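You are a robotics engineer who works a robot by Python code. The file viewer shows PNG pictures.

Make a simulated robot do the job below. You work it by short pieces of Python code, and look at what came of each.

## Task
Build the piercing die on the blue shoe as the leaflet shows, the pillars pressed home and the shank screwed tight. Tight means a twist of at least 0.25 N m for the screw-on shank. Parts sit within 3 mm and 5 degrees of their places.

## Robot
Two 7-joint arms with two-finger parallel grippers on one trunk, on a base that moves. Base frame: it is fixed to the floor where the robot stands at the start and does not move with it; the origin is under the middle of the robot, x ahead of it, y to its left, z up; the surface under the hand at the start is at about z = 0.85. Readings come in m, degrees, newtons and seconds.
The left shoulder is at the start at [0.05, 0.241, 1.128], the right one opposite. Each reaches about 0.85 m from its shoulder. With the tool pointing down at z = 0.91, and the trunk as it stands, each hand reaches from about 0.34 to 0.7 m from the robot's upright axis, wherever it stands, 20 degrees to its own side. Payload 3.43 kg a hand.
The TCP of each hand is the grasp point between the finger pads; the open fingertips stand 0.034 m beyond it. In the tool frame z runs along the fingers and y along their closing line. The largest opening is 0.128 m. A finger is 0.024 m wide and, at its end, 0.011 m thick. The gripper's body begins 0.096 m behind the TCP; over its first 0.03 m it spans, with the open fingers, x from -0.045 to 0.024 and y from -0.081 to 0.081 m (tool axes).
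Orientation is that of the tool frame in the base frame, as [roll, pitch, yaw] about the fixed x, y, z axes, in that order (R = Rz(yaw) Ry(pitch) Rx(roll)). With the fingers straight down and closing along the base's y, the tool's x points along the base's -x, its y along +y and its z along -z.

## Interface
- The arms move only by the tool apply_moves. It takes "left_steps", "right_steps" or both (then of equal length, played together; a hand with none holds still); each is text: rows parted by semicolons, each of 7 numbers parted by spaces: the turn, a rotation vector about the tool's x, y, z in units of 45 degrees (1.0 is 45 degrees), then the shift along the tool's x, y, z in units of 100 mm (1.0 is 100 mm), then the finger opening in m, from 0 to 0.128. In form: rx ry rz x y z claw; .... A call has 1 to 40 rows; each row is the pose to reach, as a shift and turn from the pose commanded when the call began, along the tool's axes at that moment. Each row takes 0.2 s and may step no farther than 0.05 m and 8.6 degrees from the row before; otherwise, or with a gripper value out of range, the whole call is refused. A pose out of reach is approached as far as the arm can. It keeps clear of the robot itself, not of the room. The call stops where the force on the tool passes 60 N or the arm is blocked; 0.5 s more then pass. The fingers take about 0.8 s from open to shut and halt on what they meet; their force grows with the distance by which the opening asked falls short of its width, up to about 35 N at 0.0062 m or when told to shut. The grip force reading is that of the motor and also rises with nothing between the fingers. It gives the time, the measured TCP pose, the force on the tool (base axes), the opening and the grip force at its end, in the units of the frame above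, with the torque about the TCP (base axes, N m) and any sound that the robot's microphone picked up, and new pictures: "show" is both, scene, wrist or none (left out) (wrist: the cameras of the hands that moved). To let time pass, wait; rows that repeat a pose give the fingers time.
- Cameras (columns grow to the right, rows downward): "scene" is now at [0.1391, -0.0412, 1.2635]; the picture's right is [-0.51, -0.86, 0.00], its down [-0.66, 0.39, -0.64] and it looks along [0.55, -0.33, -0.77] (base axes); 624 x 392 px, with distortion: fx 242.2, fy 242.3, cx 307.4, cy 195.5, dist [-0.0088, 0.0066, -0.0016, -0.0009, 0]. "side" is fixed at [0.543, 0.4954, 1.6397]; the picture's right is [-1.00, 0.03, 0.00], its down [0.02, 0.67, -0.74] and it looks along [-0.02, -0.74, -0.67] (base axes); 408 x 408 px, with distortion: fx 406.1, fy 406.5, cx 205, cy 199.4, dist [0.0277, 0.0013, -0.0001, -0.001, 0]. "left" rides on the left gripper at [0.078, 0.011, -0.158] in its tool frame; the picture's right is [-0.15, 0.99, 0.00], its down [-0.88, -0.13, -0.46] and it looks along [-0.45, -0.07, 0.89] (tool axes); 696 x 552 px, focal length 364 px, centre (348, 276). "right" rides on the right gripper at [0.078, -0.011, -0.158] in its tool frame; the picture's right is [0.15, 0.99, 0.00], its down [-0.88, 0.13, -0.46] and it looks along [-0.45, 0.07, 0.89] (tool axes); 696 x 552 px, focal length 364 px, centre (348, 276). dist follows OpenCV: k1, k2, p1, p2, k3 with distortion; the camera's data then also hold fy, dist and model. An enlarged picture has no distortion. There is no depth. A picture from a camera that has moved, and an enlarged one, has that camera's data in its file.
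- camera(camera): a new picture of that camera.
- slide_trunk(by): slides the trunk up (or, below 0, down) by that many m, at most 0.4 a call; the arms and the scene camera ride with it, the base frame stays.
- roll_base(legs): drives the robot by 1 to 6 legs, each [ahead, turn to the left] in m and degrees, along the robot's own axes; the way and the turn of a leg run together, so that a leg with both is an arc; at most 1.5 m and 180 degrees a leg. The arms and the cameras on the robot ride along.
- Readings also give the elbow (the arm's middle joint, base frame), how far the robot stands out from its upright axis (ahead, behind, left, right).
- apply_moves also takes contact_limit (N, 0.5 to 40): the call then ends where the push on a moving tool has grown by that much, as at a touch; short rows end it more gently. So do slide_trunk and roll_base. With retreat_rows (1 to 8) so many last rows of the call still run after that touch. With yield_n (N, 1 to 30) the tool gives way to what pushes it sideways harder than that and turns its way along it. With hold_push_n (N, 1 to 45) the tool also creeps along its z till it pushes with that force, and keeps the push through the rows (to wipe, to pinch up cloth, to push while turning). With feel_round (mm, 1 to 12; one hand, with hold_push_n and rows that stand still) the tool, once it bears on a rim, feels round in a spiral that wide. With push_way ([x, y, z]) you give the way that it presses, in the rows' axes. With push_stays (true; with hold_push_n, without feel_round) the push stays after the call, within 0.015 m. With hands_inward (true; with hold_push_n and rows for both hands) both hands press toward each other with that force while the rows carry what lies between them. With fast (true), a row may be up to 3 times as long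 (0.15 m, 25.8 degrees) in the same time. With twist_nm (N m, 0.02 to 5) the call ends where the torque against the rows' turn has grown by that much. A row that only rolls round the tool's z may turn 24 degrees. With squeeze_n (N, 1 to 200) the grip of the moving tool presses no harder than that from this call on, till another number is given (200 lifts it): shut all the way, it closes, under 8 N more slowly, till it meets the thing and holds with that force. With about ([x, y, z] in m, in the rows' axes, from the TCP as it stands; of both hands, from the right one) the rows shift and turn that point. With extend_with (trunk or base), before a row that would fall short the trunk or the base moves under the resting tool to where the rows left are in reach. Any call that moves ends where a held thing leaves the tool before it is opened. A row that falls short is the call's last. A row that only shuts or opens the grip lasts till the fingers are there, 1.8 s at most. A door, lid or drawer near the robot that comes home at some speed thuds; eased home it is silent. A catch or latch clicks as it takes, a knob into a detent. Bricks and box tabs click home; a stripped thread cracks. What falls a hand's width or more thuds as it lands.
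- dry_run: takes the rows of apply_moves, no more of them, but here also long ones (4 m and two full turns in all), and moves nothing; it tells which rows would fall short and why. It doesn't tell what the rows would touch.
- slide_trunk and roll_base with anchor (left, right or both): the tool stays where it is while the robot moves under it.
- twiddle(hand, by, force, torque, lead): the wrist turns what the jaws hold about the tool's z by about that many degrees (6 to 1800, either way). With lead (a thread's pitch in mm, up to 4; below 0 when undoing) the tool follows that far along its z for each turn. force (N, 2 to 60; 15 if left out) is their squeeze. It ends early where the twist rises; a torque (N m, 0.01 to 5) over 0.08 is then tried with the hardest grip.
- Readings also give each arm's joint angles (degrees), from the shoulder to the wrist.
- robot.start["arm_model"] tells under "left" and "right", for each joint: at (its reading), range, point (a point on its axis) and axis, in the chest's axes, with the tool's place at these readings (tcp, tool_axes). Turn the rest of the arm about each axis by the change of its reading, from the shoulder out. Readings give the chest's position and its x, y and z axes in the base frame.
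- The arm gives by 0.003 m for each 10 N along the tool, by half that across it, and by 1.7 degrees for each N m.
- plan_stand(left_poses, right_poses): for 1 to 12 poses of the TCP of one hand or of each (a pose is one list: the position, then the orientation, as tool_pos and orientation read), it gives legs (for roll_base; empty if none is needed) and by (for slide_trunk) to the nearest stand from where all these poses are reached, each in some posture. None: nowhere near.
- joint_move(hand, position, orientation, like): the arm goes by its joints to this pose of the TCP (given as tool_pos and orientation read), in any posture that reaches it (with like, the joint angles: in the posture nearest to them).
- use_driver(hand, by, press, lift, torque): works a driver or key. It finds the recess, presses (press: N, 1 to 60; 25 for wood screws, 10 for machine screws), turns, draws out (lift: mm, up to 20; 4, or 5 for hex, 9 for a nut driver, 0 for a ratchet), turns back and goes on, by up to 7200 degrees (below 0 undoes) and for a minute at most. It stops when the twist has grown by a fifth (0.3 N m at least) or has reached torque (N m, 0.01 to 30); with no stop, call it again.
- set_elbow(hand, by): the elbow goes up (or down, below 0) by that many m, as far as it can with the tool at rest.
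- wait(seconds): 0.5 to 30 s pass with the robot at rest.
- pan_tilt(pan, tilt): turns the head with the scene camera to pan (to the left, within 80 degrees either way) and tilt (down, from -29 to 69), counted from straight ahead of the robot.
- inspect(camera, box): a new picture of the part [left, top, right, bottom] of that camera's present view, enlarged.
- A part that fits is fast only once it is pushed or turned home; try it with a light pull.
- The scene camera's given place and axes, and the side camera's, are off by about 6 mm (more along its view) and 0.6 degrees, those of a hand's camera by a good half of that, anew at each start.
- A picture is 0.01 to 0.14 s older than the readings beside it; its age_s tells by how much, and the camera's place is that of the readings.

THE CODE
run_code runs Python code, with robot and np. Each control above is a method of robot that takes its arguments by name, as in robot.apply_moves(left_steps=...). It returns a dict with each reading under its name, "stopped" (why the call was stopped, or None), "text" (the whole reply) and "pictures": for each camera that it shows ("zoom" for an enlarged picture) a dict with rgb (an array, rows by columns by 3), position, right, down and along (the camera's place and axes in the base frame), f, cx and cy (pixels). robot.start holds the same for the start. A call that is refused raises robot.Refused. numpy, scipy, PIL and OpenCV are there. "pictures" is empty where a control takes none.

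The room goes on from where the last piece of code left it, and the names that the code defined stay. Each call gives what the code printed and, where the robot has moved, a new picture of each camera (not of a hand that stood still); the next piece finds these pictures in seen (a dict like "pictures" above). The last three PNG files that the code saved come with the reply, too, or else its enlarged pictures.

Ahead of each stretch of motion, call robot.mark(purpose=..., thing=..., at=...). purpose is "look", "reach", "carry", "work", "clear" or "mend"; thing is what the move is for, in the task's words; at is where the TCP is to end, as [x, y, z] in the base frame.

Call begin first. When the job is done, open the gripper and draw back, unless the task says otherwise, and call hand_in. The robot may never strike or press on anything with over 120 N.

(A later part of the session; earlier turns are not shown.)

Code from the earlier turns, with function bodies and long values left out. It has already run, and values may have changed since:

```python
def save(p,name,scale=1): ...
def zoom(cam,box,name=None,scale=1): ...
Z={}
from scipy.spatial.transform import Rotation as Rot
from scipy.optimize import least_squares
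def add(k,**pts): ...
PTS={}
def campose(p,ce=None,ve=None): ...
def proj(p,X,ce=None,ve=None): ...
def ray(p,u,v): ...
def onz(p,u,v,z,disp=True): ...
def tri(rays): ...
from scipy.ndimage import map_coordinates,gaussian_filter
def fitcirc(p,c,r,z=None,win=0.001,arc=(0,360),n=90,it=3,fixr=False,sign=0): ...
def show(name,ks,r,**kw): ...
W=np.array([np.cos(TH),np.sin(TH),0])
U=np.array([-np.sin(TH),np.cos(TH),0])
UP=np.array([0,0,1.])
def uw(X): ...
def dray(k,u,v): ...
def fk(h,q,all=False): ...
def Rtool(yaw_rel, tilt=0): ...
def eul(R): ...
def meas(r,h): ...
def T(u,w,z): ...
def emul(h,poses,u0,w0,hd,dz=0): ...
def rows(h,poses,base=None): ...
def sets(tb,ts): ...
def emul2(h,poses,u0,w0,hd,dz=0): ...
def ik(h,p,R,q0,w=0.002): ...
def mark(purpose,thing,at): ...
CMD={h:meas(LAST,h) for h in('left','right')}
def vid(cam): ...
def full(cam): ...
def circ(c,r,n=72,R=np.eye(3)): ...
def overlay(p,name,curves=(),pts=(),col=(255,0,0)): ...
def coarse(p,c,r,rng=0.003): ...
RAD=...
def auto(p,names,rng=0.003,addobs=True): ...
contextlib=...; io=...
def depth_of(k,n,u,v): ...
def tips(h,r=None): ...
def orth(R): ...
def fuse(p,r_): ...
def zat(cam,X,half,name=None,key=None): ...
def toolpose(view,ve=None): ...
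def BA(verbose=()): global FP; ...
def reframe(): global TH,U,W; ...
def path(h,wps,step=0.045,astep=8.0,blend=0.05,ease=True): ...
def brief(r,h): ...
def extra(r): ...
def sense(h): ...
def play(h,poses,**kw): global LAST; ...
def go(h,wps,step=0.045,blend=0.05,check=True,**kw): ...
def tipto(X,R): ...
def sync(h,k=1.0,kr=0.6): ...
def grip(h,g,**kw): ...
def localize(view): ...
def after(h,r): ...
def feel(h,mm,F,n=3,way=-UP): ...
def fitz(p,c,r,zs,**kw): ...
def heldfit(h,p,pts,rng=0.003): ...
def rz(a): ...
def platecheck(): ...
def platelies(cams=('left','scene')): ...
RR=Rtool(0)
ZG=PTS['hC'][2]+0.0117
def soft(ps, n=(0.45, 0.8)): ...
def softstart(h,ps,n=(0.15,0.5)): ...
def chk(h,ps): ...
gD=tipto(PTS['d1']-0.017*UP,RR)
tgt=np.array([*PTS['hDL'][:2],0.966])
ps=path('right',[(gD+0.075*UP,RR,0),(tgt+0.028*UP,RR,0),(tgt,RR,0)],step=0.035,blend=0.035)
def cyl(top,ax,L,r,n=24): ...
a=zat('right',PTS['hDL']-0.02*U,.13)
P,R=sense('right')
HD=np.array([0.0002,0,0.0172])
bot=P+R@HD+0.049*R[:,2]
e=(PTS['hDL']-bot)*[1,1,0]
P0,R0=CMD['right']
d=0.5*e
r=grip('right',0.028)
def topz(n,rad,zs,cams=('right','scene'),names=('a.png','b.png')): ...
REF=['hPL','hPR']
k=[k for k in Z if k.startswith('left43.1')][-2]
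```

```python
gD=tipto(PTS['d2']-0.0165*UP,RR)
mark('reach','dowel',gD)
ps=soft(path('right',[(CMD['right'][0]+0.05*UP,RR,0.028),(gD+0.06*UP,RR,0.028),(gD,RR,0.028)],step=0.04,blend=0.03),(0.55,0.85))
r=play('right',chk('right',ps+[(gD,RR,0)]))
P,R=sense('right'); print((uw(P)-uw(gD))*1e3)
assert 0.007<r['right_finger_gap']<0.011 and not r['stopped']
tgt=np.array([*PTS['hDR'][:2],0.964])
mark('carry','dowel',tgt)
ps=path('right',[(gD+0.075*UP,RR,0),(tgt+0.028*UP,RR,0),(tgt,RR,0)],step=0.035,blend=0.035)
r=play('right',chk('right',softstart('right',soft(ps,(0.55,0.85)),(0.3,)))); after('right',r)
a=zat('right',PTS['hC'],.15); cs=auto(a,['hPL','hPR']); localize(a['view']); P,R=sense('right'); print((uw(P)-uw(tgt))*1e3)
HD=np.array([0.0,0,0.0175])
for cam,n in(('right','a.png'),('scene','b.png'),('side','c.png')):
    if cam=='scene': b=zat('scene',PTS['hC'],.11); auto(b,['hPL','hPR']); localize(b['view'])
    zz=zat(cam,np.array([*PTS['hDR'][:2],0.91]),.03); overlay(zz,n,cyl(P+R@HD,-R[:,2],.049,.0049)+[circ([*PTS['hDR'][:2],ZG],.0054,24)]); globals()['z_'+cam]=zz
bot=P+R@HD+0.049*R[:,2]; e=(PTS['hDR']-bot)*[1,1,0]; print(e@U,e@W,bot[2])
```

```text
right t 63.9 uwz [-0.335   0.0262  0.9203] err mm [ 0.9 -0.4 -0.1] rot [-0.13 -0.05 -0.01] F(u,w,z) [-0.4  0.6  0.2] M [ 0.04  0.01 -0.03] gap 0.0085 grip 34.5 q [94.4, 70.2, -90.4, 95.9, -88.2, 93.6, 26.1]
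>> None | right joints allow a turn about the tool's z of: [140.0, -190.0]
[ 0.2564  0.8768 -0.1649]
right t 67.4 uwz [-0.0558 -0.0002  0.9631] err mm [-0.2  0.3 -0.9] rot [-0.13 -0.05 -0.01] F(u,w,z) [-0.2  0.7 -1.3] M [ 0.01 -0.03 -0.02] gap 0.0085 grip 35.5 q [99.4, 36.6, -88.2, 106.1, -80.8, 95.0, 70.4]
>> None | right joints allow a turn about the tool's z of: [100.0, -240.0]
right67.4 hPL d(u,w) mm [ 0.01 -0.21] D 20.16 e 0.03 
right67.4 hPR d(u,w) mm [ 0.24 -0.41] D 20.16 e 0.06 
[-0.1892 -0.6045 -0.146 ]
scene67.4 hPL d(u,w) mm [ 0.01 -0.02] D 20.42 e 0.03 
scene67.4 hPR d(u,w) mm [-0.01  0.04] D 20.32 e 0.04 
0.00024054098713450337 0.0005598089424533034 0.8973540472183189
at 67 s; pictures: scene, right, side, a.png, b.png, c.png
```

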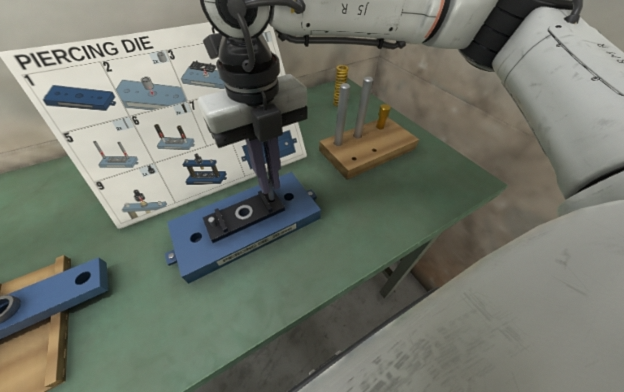

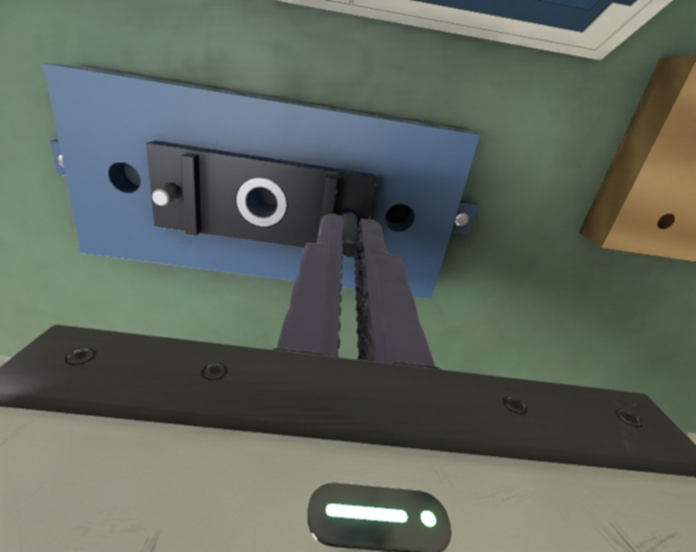

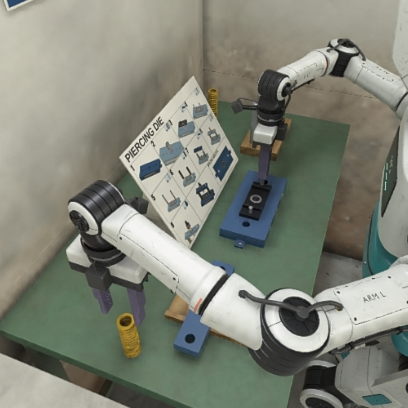

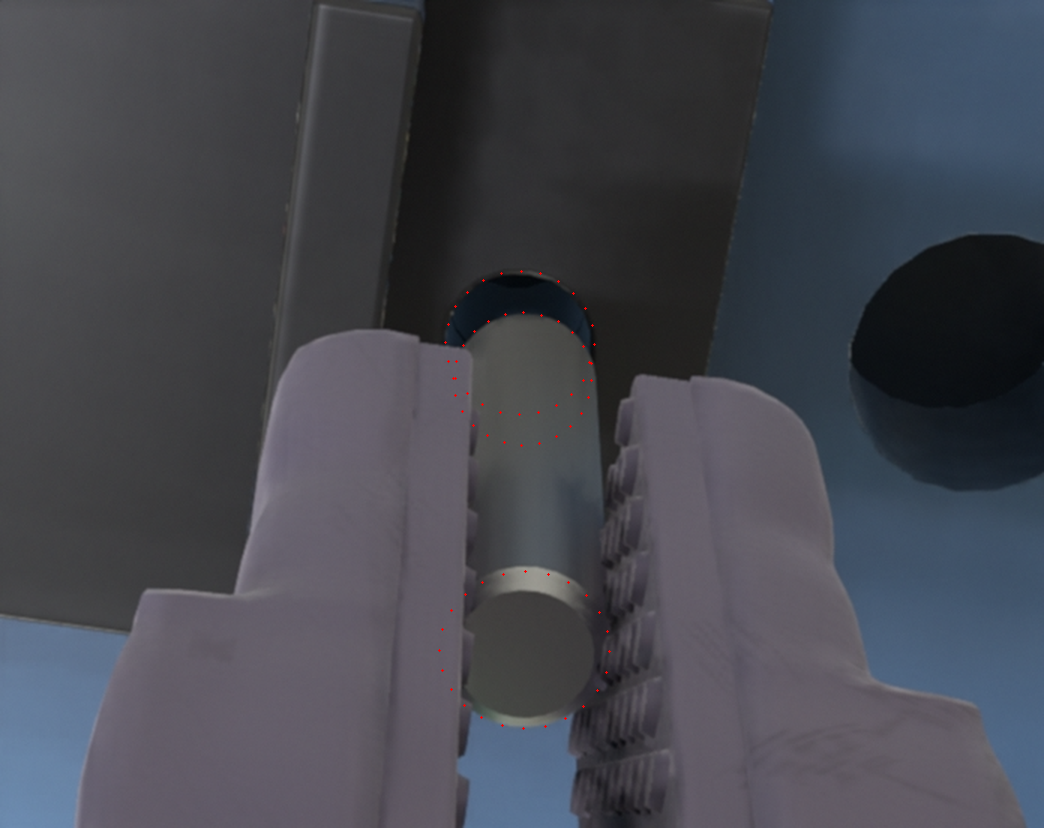

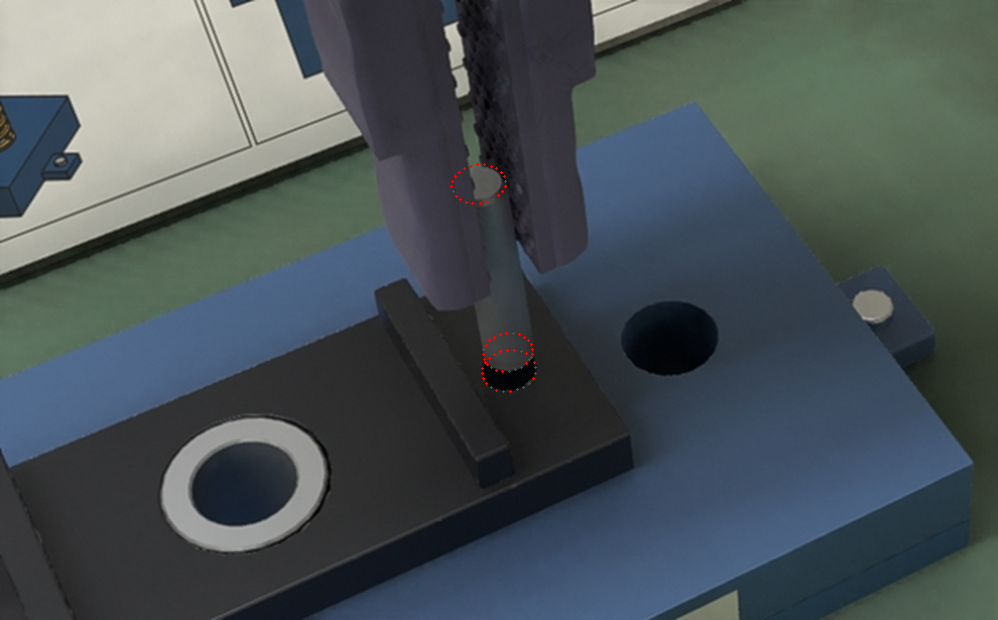

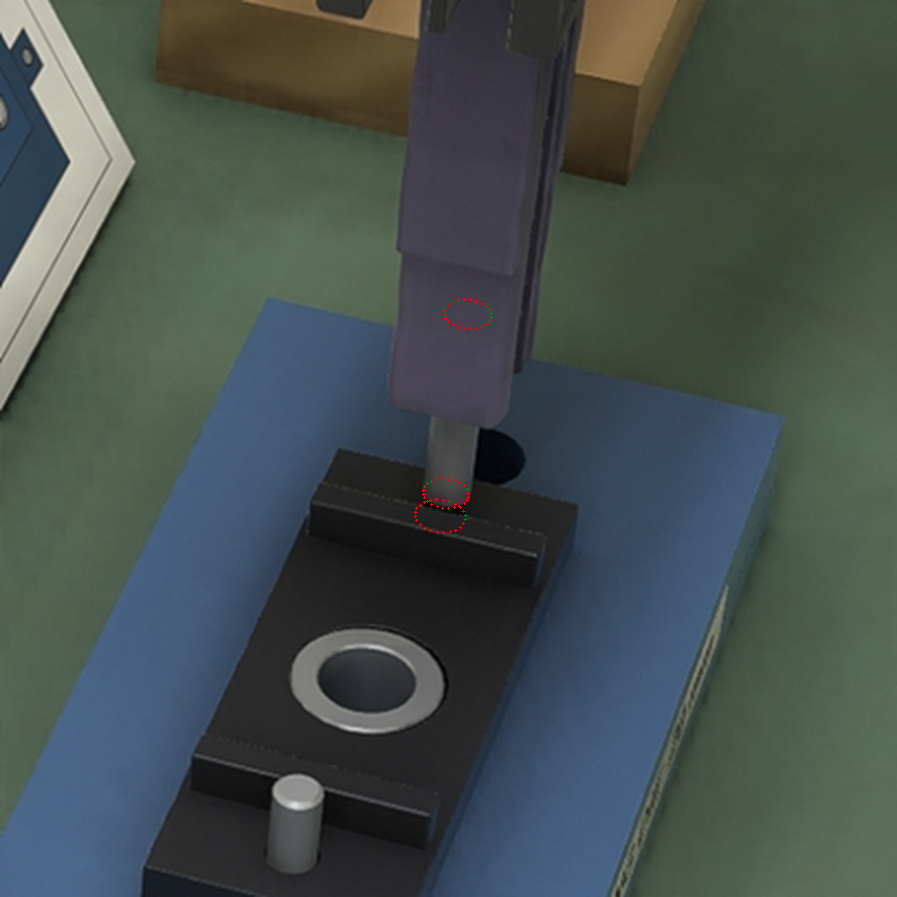

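```python
P0,R0=CMD['right']; d=0.9*e
mark('carry','dowel',[*(P0+d)[:2],0.9375])
r=play('right',[(P0+d-z*UP,R0,0) for z in(0.002,0.005,0.008,0.012,0.017,0.022,0.0265)],contact_limit=7); after('right',r)
if not r['stopped']:
    CMD['right']=(CMD['right'][0]-d,R0)
    mark('clear','dowel',CMD['right'][0]); r=grip('right',0.036)
    topz('hDR',.0039,np.arange(.895,.922,.0002))
for n in('p1','p2'): print(n,uw(PTS[n]))
# pillar feet in the rack
for k,px in(('sc1_rack',[(363.5,481),(475.5,437)]),('si_rack',[(502,639)]),('r1_rack',[(769.5,526),(511,492)])):
    print(k,[uw(onz(Z[k],*p,PTS['kFL'][2])) for p in px])
```

```text
right t 69.2 uwz [-0.0563  0.0013  0.9368] err mm [ 0.5 -0.7 -0.7] rot [-0.09  0.04 -0.01] F(u,w,z) [-3.1 -0.6  0.4] M [-0.01 -0.12 -0.02] gap 0.0085 grip 35.0 q [96.8, 36.5, -89.8, 106.7, -83.6, 92.7, 70.7]
>> None | right joints allow a turn about the tool's z of: [100.0, -240.0]
right t 70.0 uwz [-0.0542  0.0007  0.9374] err mm [ 1.2  1.4 -0.1] rot [-0.09  0.04 -0.01] F(u,w,z) [ 0.2 -0.8  0.2] M [ 0.02 -0.01 -0.01] gap 0.0355 grip 0.0 q [96.8, 36.4, -89.8, 106.7, -83.6, 92.7, 70.8]
>> None | left_mean force: [-0.07, 0.21, -0.07] | right_mean force: [-0.05, -0.53, -0.26] | right joints allow a turn about the tool's z of: [100.0, -240.0]
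right top z 0.9096 over shoe 30.3
scene top z 0.9098 over shoe 30.5
p1 [-0.2753  0.0904  1.0216]
p2 [-0.3354  0.0907  1.022 ]
sc1_rack [array([-0.2742,  0.0885,  0.88  ]), array([-0.3347,  0.0889,  0.88  ])]
si_rack [array([-0.2734,  0.0895,  0.88  ])]
r1_rack [array([-0.2751,  0.0895,  0.88  ]), array([-0.3351,  0.0895,  0.88  ])]
at 70 s; pictures: scene, right, side, a.png, b.png
```

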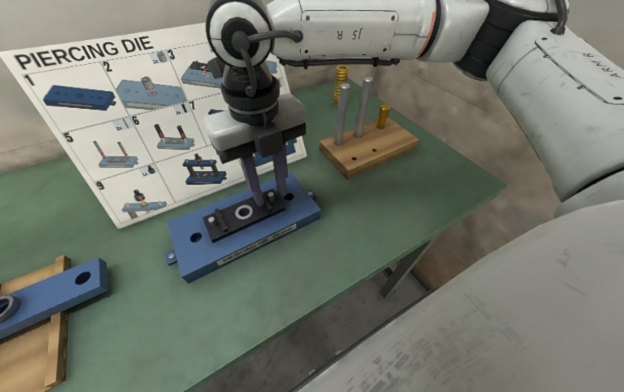

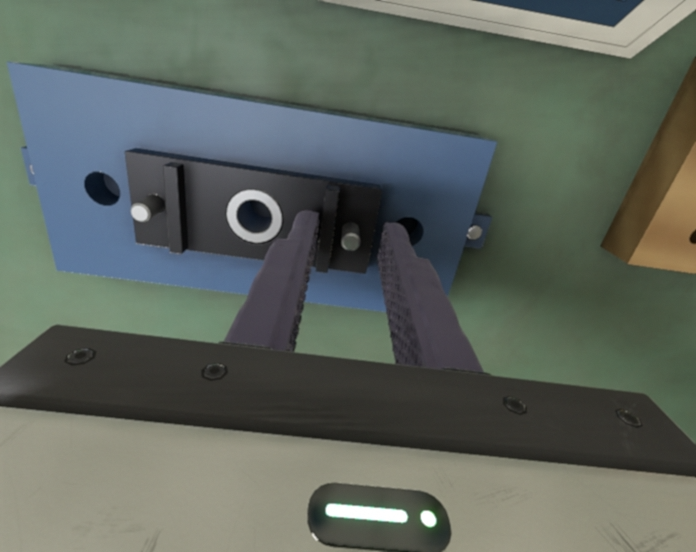

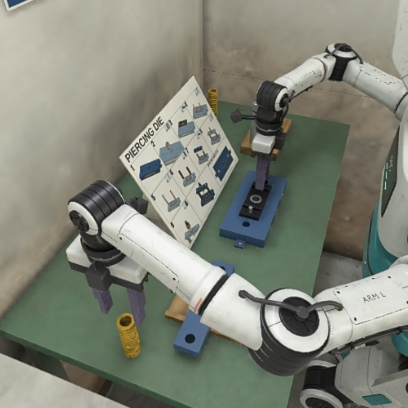

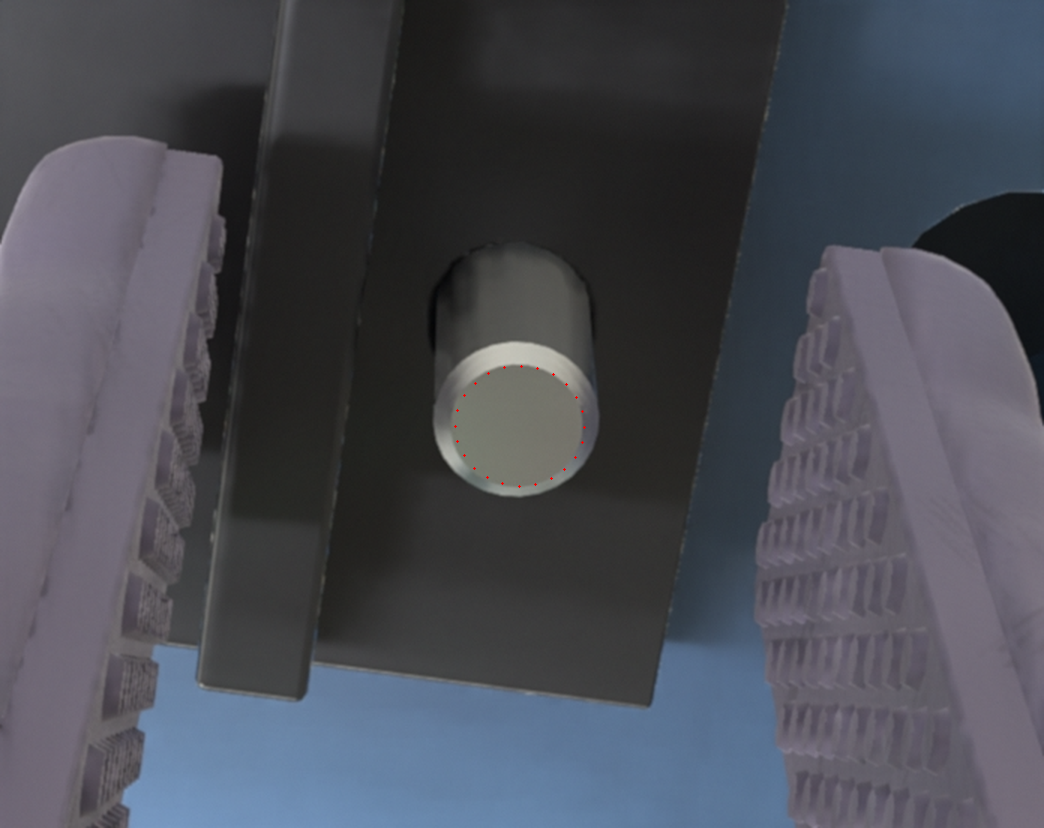

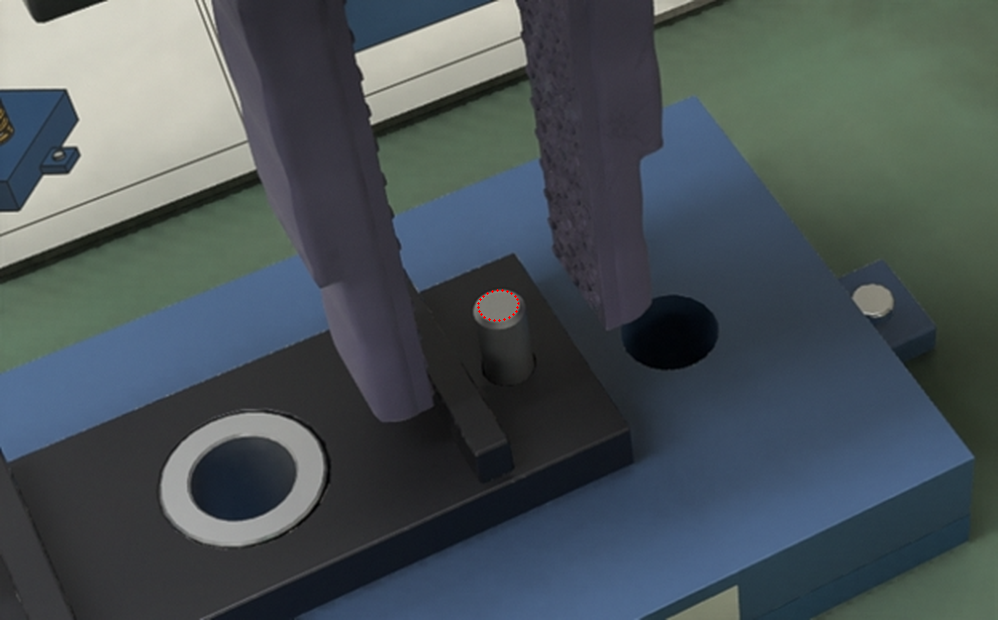

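```python
def fetch_pillar(n,hole,via):
    global gP,tgt,r,HP
    gP=PTS[n]-0.035*UP-0.0003*W
    mark('reach','pillar',gP)
    ps=soft(path('right',via+[(gP-0.06*W,RR,0.038),(gP,RR,0.038)],step=0.04,blend=0.03),(0.55,0.85))
    r=play('right',chk('right',ps+[(gP,RR,0)]))
    P,R=sense('right'); print((uw(P)-uw(gP))*1e3)
    assert 0.016<r['right_finger_gap']<0.021 and not r['stopped']
    a=zat('right',PTS[n],.03); f=fitcirc(a,coarse(a,PTS[n],.0081),.0081,win=.0005); HP=R.T@(f[0]-P); print(HP,f[1:])
    tgt=np.array([*PTS[hole][:2],PTS[hole][2]+0.008+0.169-0.035])
    mark('carry','pillar',tgt)
    ps=path('right',[(gP+0.08*UP,RR,0),(np.array([*tgt[:2],gP[2]+0.08]),RR,0),(tgt,RR,0)],step=0.035,blend=0.03)
    r=play('right',chk('right',softstart('right',soft(ps,(0.55,0.85)),(0.3,)))); after('right',r)
fetch_pillar('p1','hPL',[(CMD['right'][0]+0.05*UP,RR,0.038)])
def lookpillar(hole):
    global P,R,ZZ
    a=zat('right',PTS['hC'],.15); cs=auto(a,REF); localize(a['view']); P,R=sense('right'); print((uw(P)-uw(CMD['right'][0]))*1e3)
    b=zat('scene',PTS['hC'],.11); auto(b,REF); localize(b['view']); ZZ={}
    for cam,n in(('right','a.png'),('scene','b.png'),('side','c.png')):
        zz=zat(cam,np.array([*PTS[hole][:2],0.93]),.05 if cam!='scene' else .09); overlay(zz,n,cyl(P+R@HP,-R[:,2],.167,.0099)+[circ(PTS[hole],.0102,24)]); ZZ[cam]=zz
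PTS['bC']=np.array([*PTS['hC'][:2],PTS['hC'][2]+.0117]); RAD['bC']=.01015
REF=['hPR','bC']; lookpillar('hPL')
```

```text
right t 73.3 uwz [-0.2761  0.0897  0.9863] err mm [-0.7 -0.5 -0.3] rot [-0.05  0.13 -0.01] F(u,w,z) [-0.3 -0.2  0.4] M [-0.02 -0.01  0.  ] gap 0.0195 grip 34.9 q [99.8, 53.0, -87.4, 80.9, -85.9, 101.4, 28.8]
>> None | right joints allow a turn about the tool's z of: [140.0, -200.0]
[-0.273  -0.2454  0.0557]
[-0.0013  0.0002 -0.0349] (np.float64(0.008109478060502986), np.float64(0.02309025301171653))
right t 77.4 uwz [0.0929 0.0006 1.0208] err mm [ 0.9  0.6 -0.6] rot [-0.05  0.13 -0.01] F(u,w,z) [-0.5  0.5 -3.8] M [ 0.02 -0.03  0.03] gap 0.0195 grip 34.7 q [110.9, 9.4, -92.5, 85.4, -69.5, 92.9, 76.4]
>> None | right joints allow a turn about the tool's z of: [130.0, -250.0]
right77.4 hPR d(u,w) mm [0.92 0.24] D 20.13 e 0.03 
right77.4 bC d(u,w) mm [1.14 0.74] D 19.99 e 0.05 
[ 0.6373 -0.224   0.0643]
scene77.4 hPR d(u,w) mm [-0.03  0.09] D 20.37 e 0.05 
scene77.4 bC d(u,w) mm [0.23 0.32] D 20.26 e 0.05
at 77 s; pictures: scene, right, side, a.png, b.png, c.png
```

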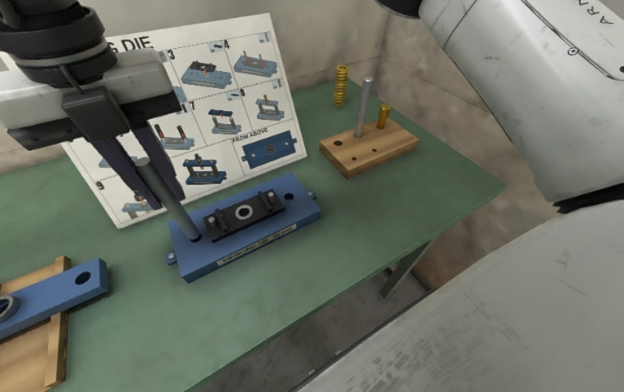

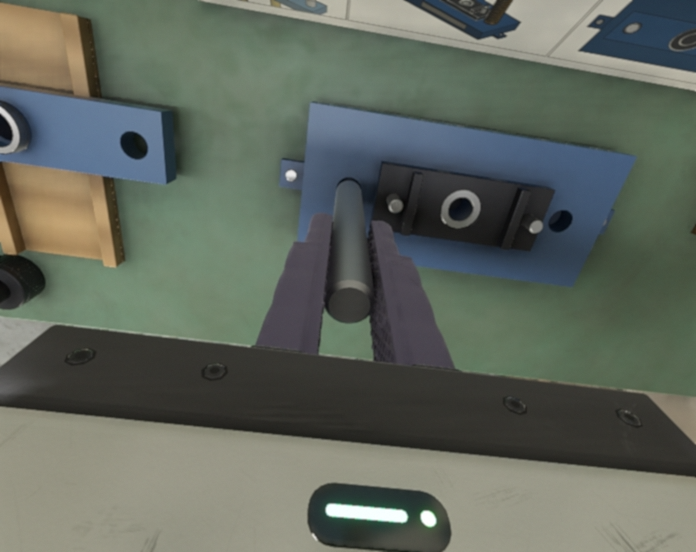

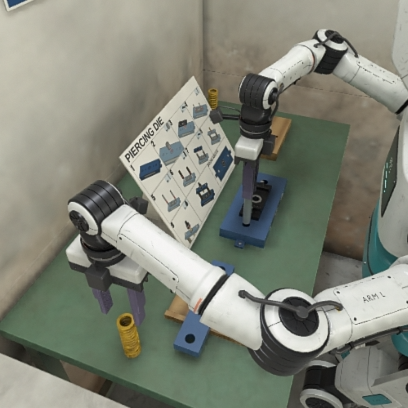

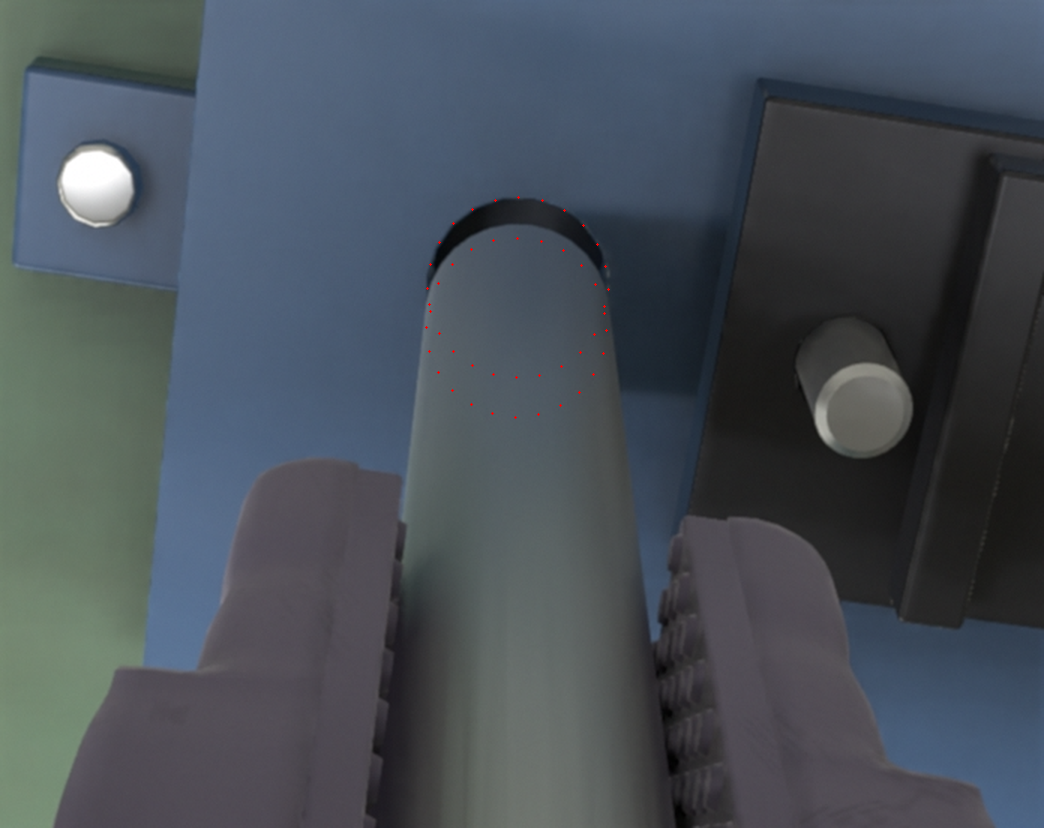

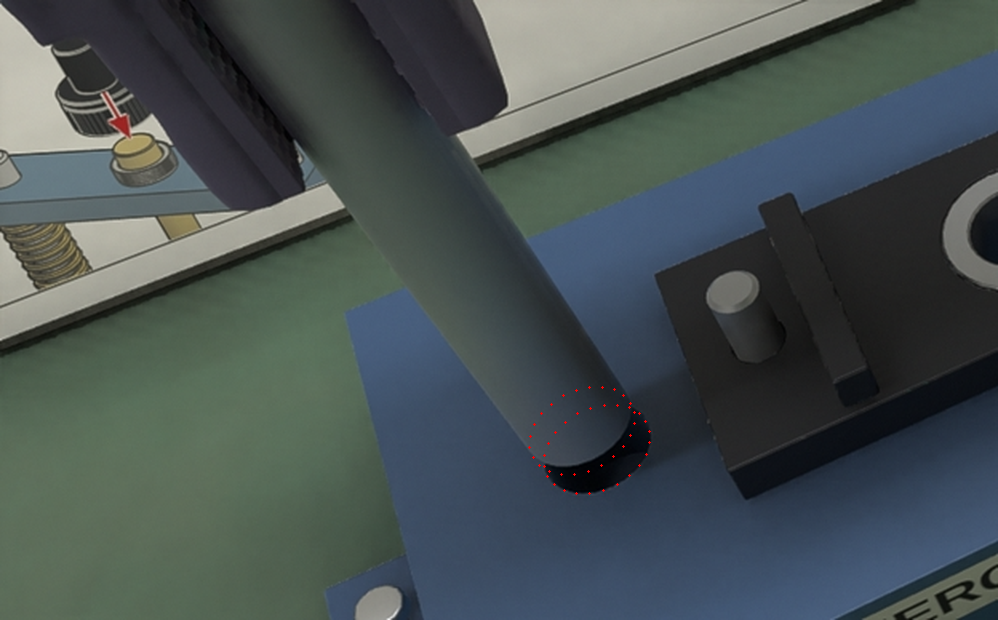

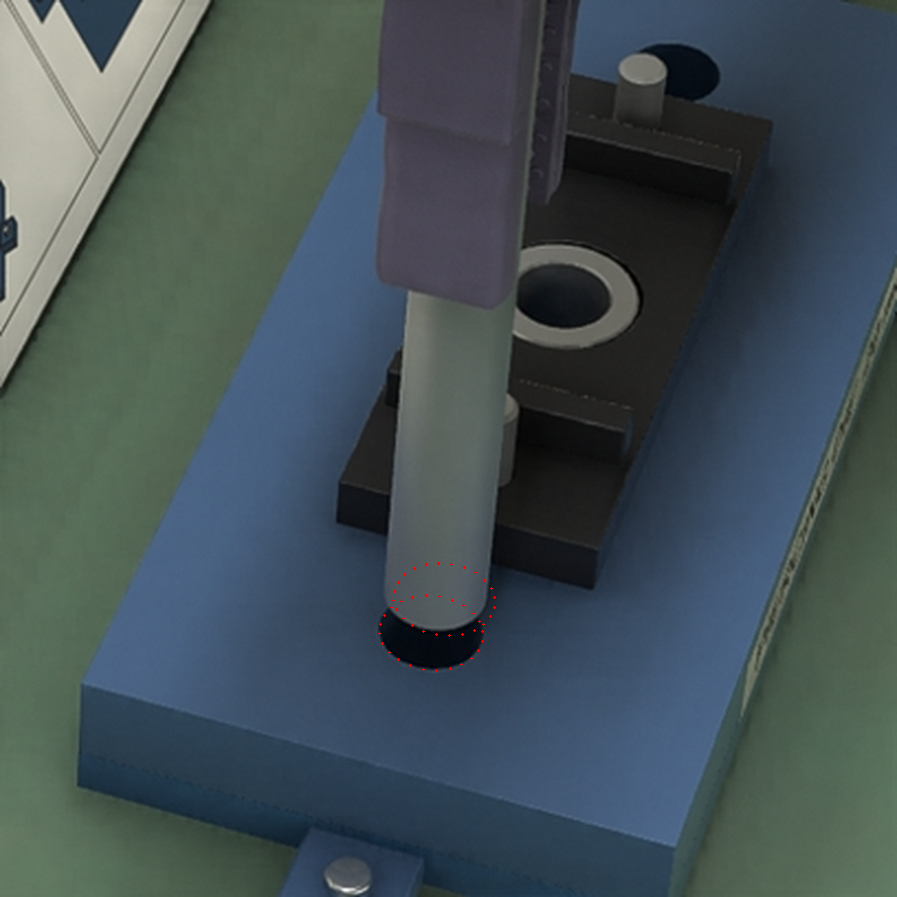

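```python
def fitaxis(pics,c0,rad,z0,lean=(0,0),win=0.0025):
    """pics: list of (picture, zlo, zhi). returns centre at z0, lean (dx/dz,dy/dz), radius"""
    x=np.array([c0[0],c0[1],*lean,rad])
    for it in range(3):
        A=[];B=[]
        for p,lo,hi in pics:
            if '_g' not in p: p['_g']=[gaussian_filter(p['rgb'][...,i].astype(float),0.7) for i in range(3)]
            cam=campose(p)[0]; H,Wd=p['rgb'].shape[:2]
            for z in np.linspace(lo,hi,25):
                c=np.array([x[0]+x[2]*(z-z0),x[1]+x[3]*(z-z0),z]); v=(cam-c)*[1,1,0]; D=np.linalg.norm(v); v/=D; t=np.cross(UP,v); s_=x[4]/D
                for sg in(-1,1):
                    n=sg*t*np.sqrt(1-s_**2)+v*s_; o=np.linspace(-win,win,61); uv=proj(p,c+n*(x[4]+o[:,None]))-.5
                    if uv.min()<1 or uv[:,0].max()>Wd-2 or uv[:,1].max()>H-2: continue
                    I=np.stack([map_coordinates(g,[uv[:,1],uv[:,0]],order=1) for g in p['_g']],-1); G=np.linalg.norm(np.gradient(gaussian_filter(I,(2,0)),axis=0),axis=1); j=G.argmax()
                    A.append([n[0],n[1],n[0]*(z-z0),n[1]*(z-z0),1]);B.append(o[j])
        A=np.array(A);B=np.array(B); s=least_squares(lambda d:(A@d-B)*1e3,np.zeros(5),loss='cauchy',f_scale=0.15 if it else 0.6,x_scale=[1e-3,1e-3,1e-2,1e-2,1e-3]); x=x+s.x; win=max(win*.5,.0008)
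    return np.array([x[0],x[1],z0]),np.array([x[2],x[3],0]),x[4],np.median(np.abs(s.fun))
def pillaraxis(hole):
    global cbot,lean
    top=P+R@HP
    cbot,lean,rr,e=fitaxis([(ZZ['right'],.895,.95),(ZZ['scene'],.895,.97),(ZZ['side'],.895,.96)],top,.01,0.889,win=.003)
    print('bottom err',((uw(cbot)-uw(PTS[hole]))*1e3).round(2),'lean deg u,w',np.degrees([lean@U,lean@W]),'D',rr*2e3,e)
    b=zat('scene',top,.03); f=fitcirc(b,coarse(b,top,.0081),.0081,win=.0005); a=zat('right',top,.03); g=fitcirc(a,coarse(a,top,.0081),.0081,win=.0005)
    print('top scene',((uw(f[0])-uw(PTS[hole]))*1e3).round(2),f[1:],'hand',((uw(g[0])-uw(PTS[hole]))*1e3).round(2),g[1:])
    t=(f[0]+g[0])/2; l2=(t-cbot)/(t[2]-cbot[2])*[1,1,0]; print('lean by top',np.degrees([l2@U,l2@W])); lean=(lean+2*l2)/3
pillaraxis('hPL')
```

```text
bottom err [ 0.08 -0.1   9.63] lean deg u,w [0.2685 0.131 ] D 20.042104489400284 0.03546917971670312
top scene [  1.3    2.57 177.01] (np.float64(0.008049091182290413), np.float64(0.030631872814148794)) hand [  0.57  -1.46 177.01] (np.float64(0.00815080073432321), np.float64(0.025986780624663412))
lean by top [0.2928 0.2236]
at 77 s; pictures: 301_zoom.png, 302_zoom.png
```

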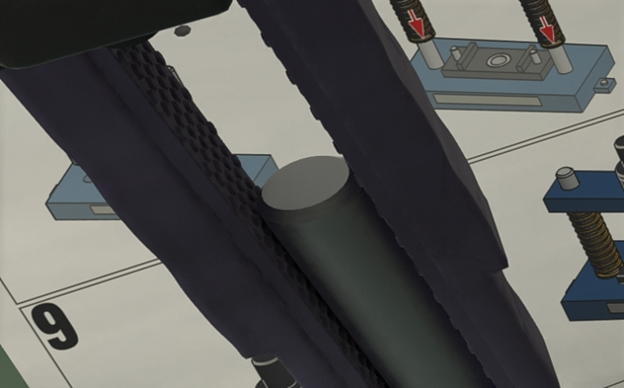

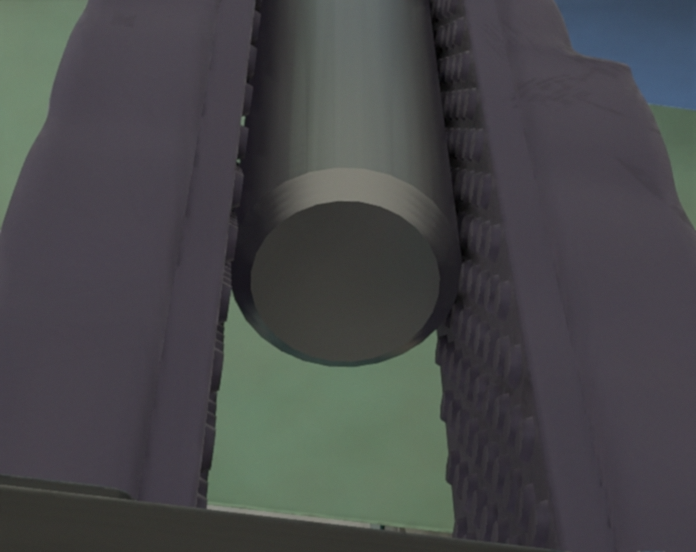

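```python
def about(P0,R0,rv,C):
    Q=Rot.from_rotvec(rv).as_matrix(); return C+Q@(P0-C),Q@R0
P0,R0=CMD['right']; l=np.radians(0.15)*U
P1,R1=about(P0,R0,np.cross(l,UP),cbot)
mark('carry','pillar',P1-0.026*UP)
r=play('right',[(P1-z*UP,R1,0) for z in(0.003,0.006,0.009,0.012,0.015,0.019,0.023,0.026)],contact_limit=12); after('right',r)
def pillartop(hole,zs):
    rs=[]
    a=zat('right',PTS['hC'],.15); b=zat('scene',PTS['hC'],.11)
    with contextlib.redirect_stdout(io.StringIO()): auto(a,REF); auto(b,REF)
    localize(a['view']); localize(b['view'])
    for cam in('right','scene'):
        a=zat(cam,np.array([*PTS[hole][:2],np.mean(zs)]),.035); z=fitz(a,PTS[hole],.0081,zs); c=np.array([*PTS[hole][:2],z]); f=fitcirc(a,coarse(a,c,.0081),.0081,win=.0005); rs.append(ray(a,*proj(a,f[0])))
    t=tri(rs); P,R=sense('right'); print('top',((uw(t)-uw(PTS[hole]))*1e3).round(2),'z',t[2].round(4),'in tool',(R.T@(t-P)*1e3).round(2)); return t
t=pillartop('hPL',np.arange(1.025,1.055,.0002))
zat('scene',PTS['hPL'],.05,'a.png');zat('side',PTS['hPL'],.05,'b.png')
```

```text
right t 79.5 uwz [0.0912 0.     0.9944] err mm [-0.2 -0.5 -1. ] rot [ 0.09  0.07 -0.11] F(u,w,z) [ 0.1 -0.6 -4.2] M [ 0.   -0.02 -0.04] gap 0.0195 grip 35.3 q [108.5, 10.2, -94.0, 87.9, -71.7, 89.9, 77.3]
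>> None | right joints allow a turn about the tool's z of: [130.0, -250.0]
top [  0.19   5.75 162.58] z 1.0419 in tool [  5.86  -1.02 -47.14]
at 80 s; pictures: scene, right, side, a.png, b.png
```

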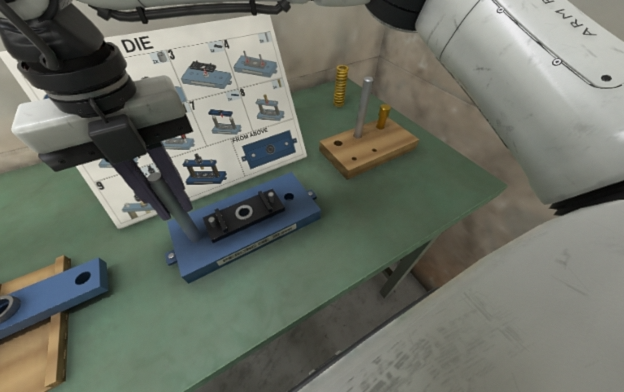

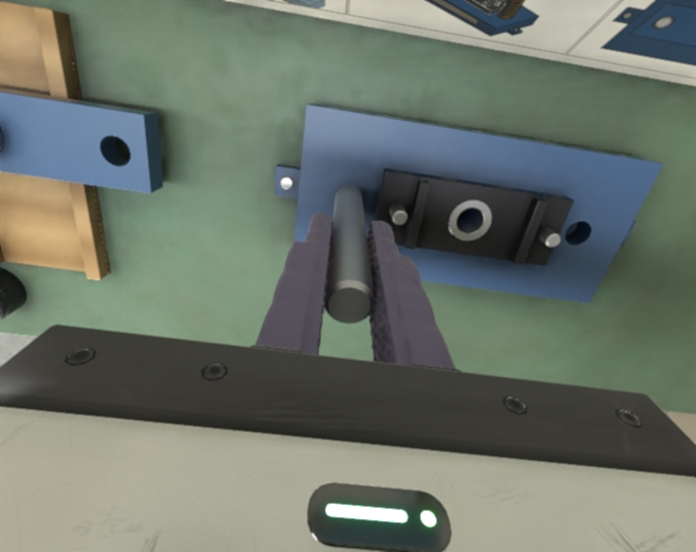

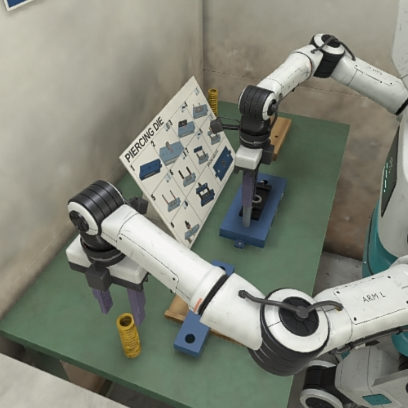

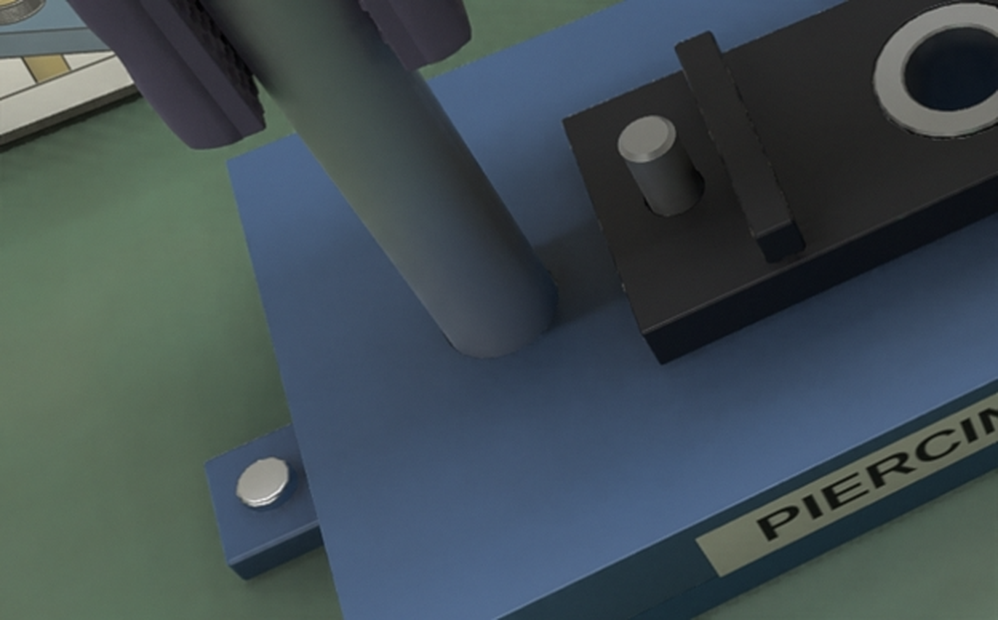

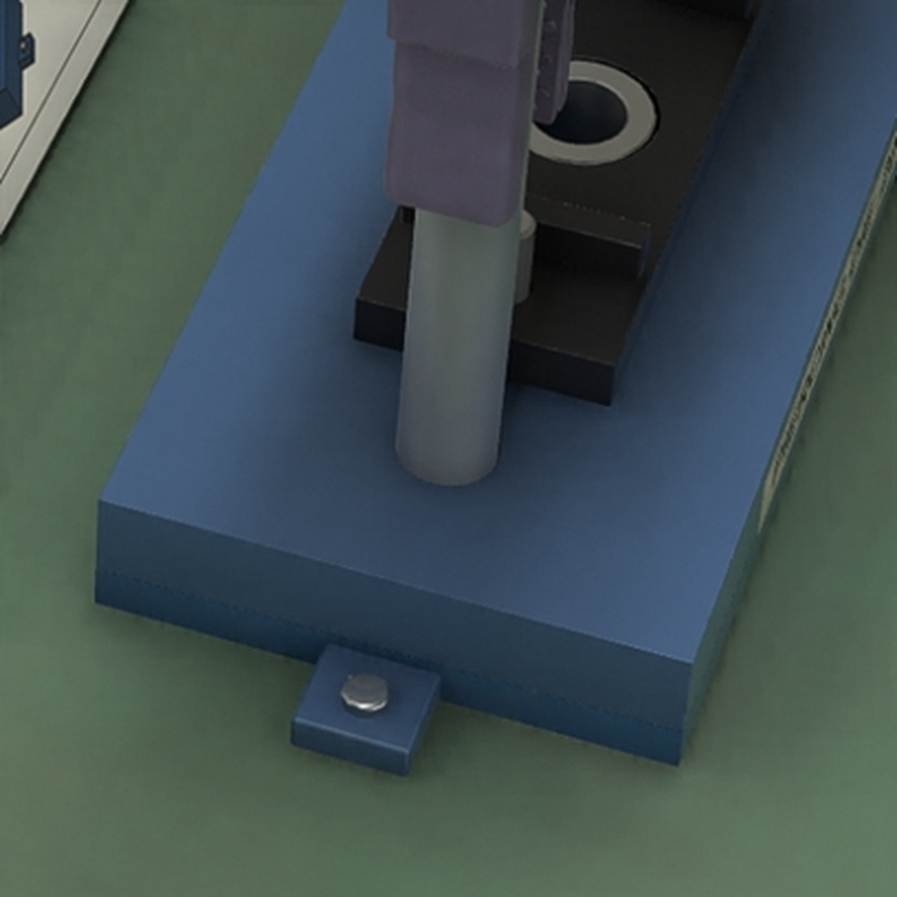

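```python
def pillartop(hole,z0=None,save=None):
    rs=[]
    a=zat('right',PTS['hC'],.15); b=zat('scene',PTS['hC'],.11)
    with contextlib.redirect_stdout(io.StringIO()): auto(a,REF); auto(b,REF)
    localize(a['view']); localize(b['view']); P,R=sense('right'); z0=z0 or P[2]+0.037
    for cam,nm in(('right','a.png'),('scene','b.png')):
        a=zat(cam,np.array([*PTS[hole][:2],z0]),.035); z=fitz(a,PTS[hole],.0081,z0+np.arange(-.003,.004,.0002)); c=np.array([*PTS[hole][:2],z]); f=fitcirc(a,coarse(a,c,.0081,.002),.0081,win=.0005); rs.append(ray(a,*proj(a,f[0])))
        if save: overlay(a,nm,[circ(f[0],f[1],24)])
    t=tri(rs); print('top',((uw(t)-uw(PTS[hole]))*1e3).round(2),'z',t[2].round(4),'in tool',(R.T@(t-P)*1e3).round(2)); return t
t=pillartop('hPL')
P0,R0=CMD['right']; mark('work','pillar',P0-0.002*UP)
r=play('right',[(P0,R0,0)]*7,hold_push_n=40)
t=pillartop('hPL',save=True)
```

```text
top [ -0.71  -0.3  152.85] z 1.0322 in tool [ -0.14  -0.11 -37.4 ]
right t 81.3 uwz [0.0915 0.0008 0.9884] err mm [ 0.6 -0.5 -7. ] rot [-0.58 -0.73 -0.11] F(u,w,z) [-0.6 -0.3 34.1] M [-0.03 -0.48  0.02] gap 0.0197 grip 34.6 q [108.0, 10.2, -94.5, 88.4, -72.9, 89.2, 77.8]
>> None | left_mean force: [-0.08, 0.11, -0.02] | right_mean force: [-1.15, -1.5, 22.86] | right joints allow a turn about the tool's z of: [130.0, -250.0] | heard: snap
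top [ -0.29  -0.22 150.24] z 1.0296 in tool [  0.3   -0.08 -40.07]
at 81 s; pictures: scene, right, side, a.png, b.png
```

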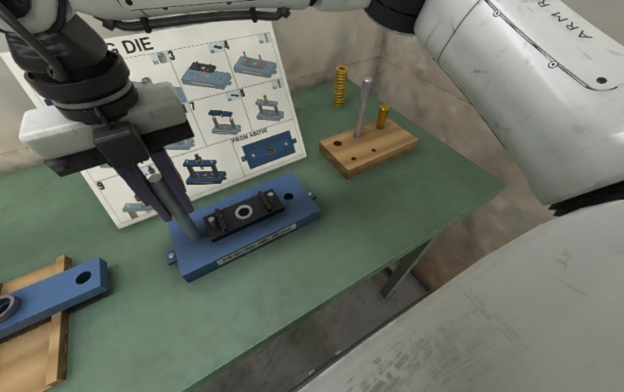

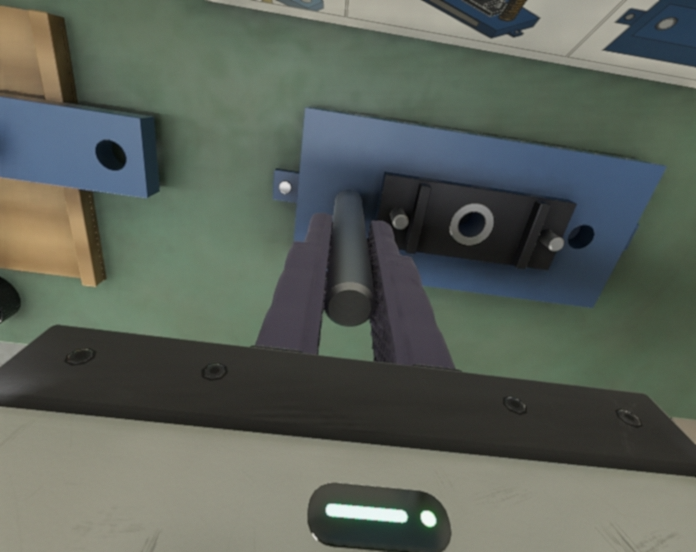

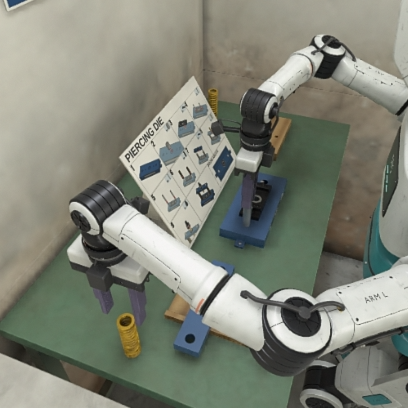

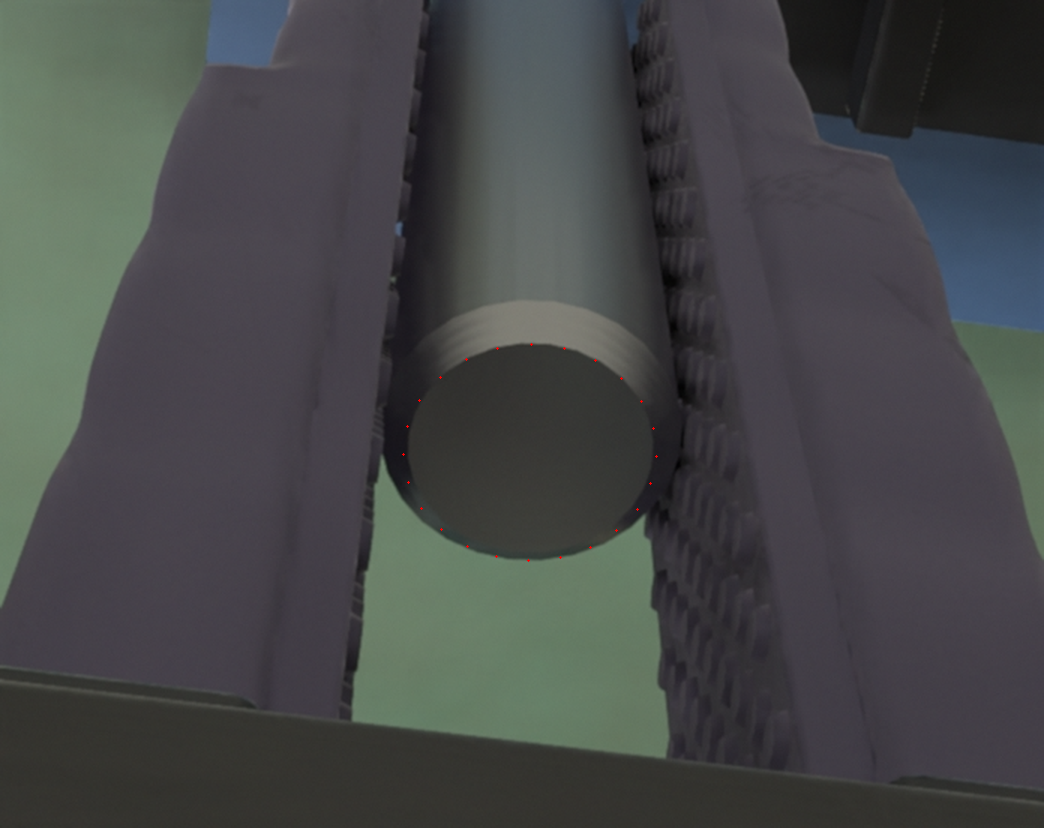

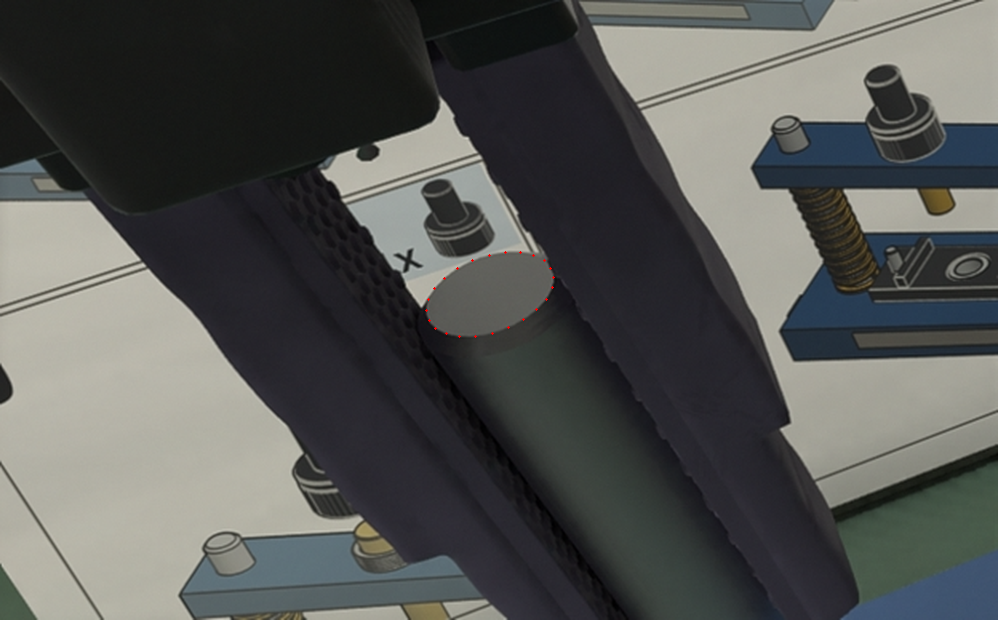

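```python
CMD['right']=(np.array([*P0[:2],sense('right')[0][2]]),R0); P0=CMD['right'][0]
mark('work','pillar',P0+0.003*UP)
r=play('right',[(P0+0.002*UP,R0,0),(P0+0.004*UP,R0,0)])
t=pillartop('hPL',1.0296)
```

```text
right t 81.9 uwz [0.0916 0.0007 0.9884] err mm [ 0.6 -0.4 -5.1] rot [-0.49 -0.77 -0.11] F(u,w,z) [-1.6 -0.2 24.6] M [-0.11 -0.31  0.02] gap 0.0195 grip 35.0 q [108.1, 10.2, -94.4, 88.5, -72.9, 89.2, 78.0]
>> None | right joints allow a turn about the tool's z of: [130.0, -250.0]
top [ -0.26  -0.27 150.25] z 1.0296 in tool [  0.28  -0.13 -40.05]
at 82 s; pictures: scene, side, 330_zoom.png, 331_zoom.png, 332_zoom.png
```

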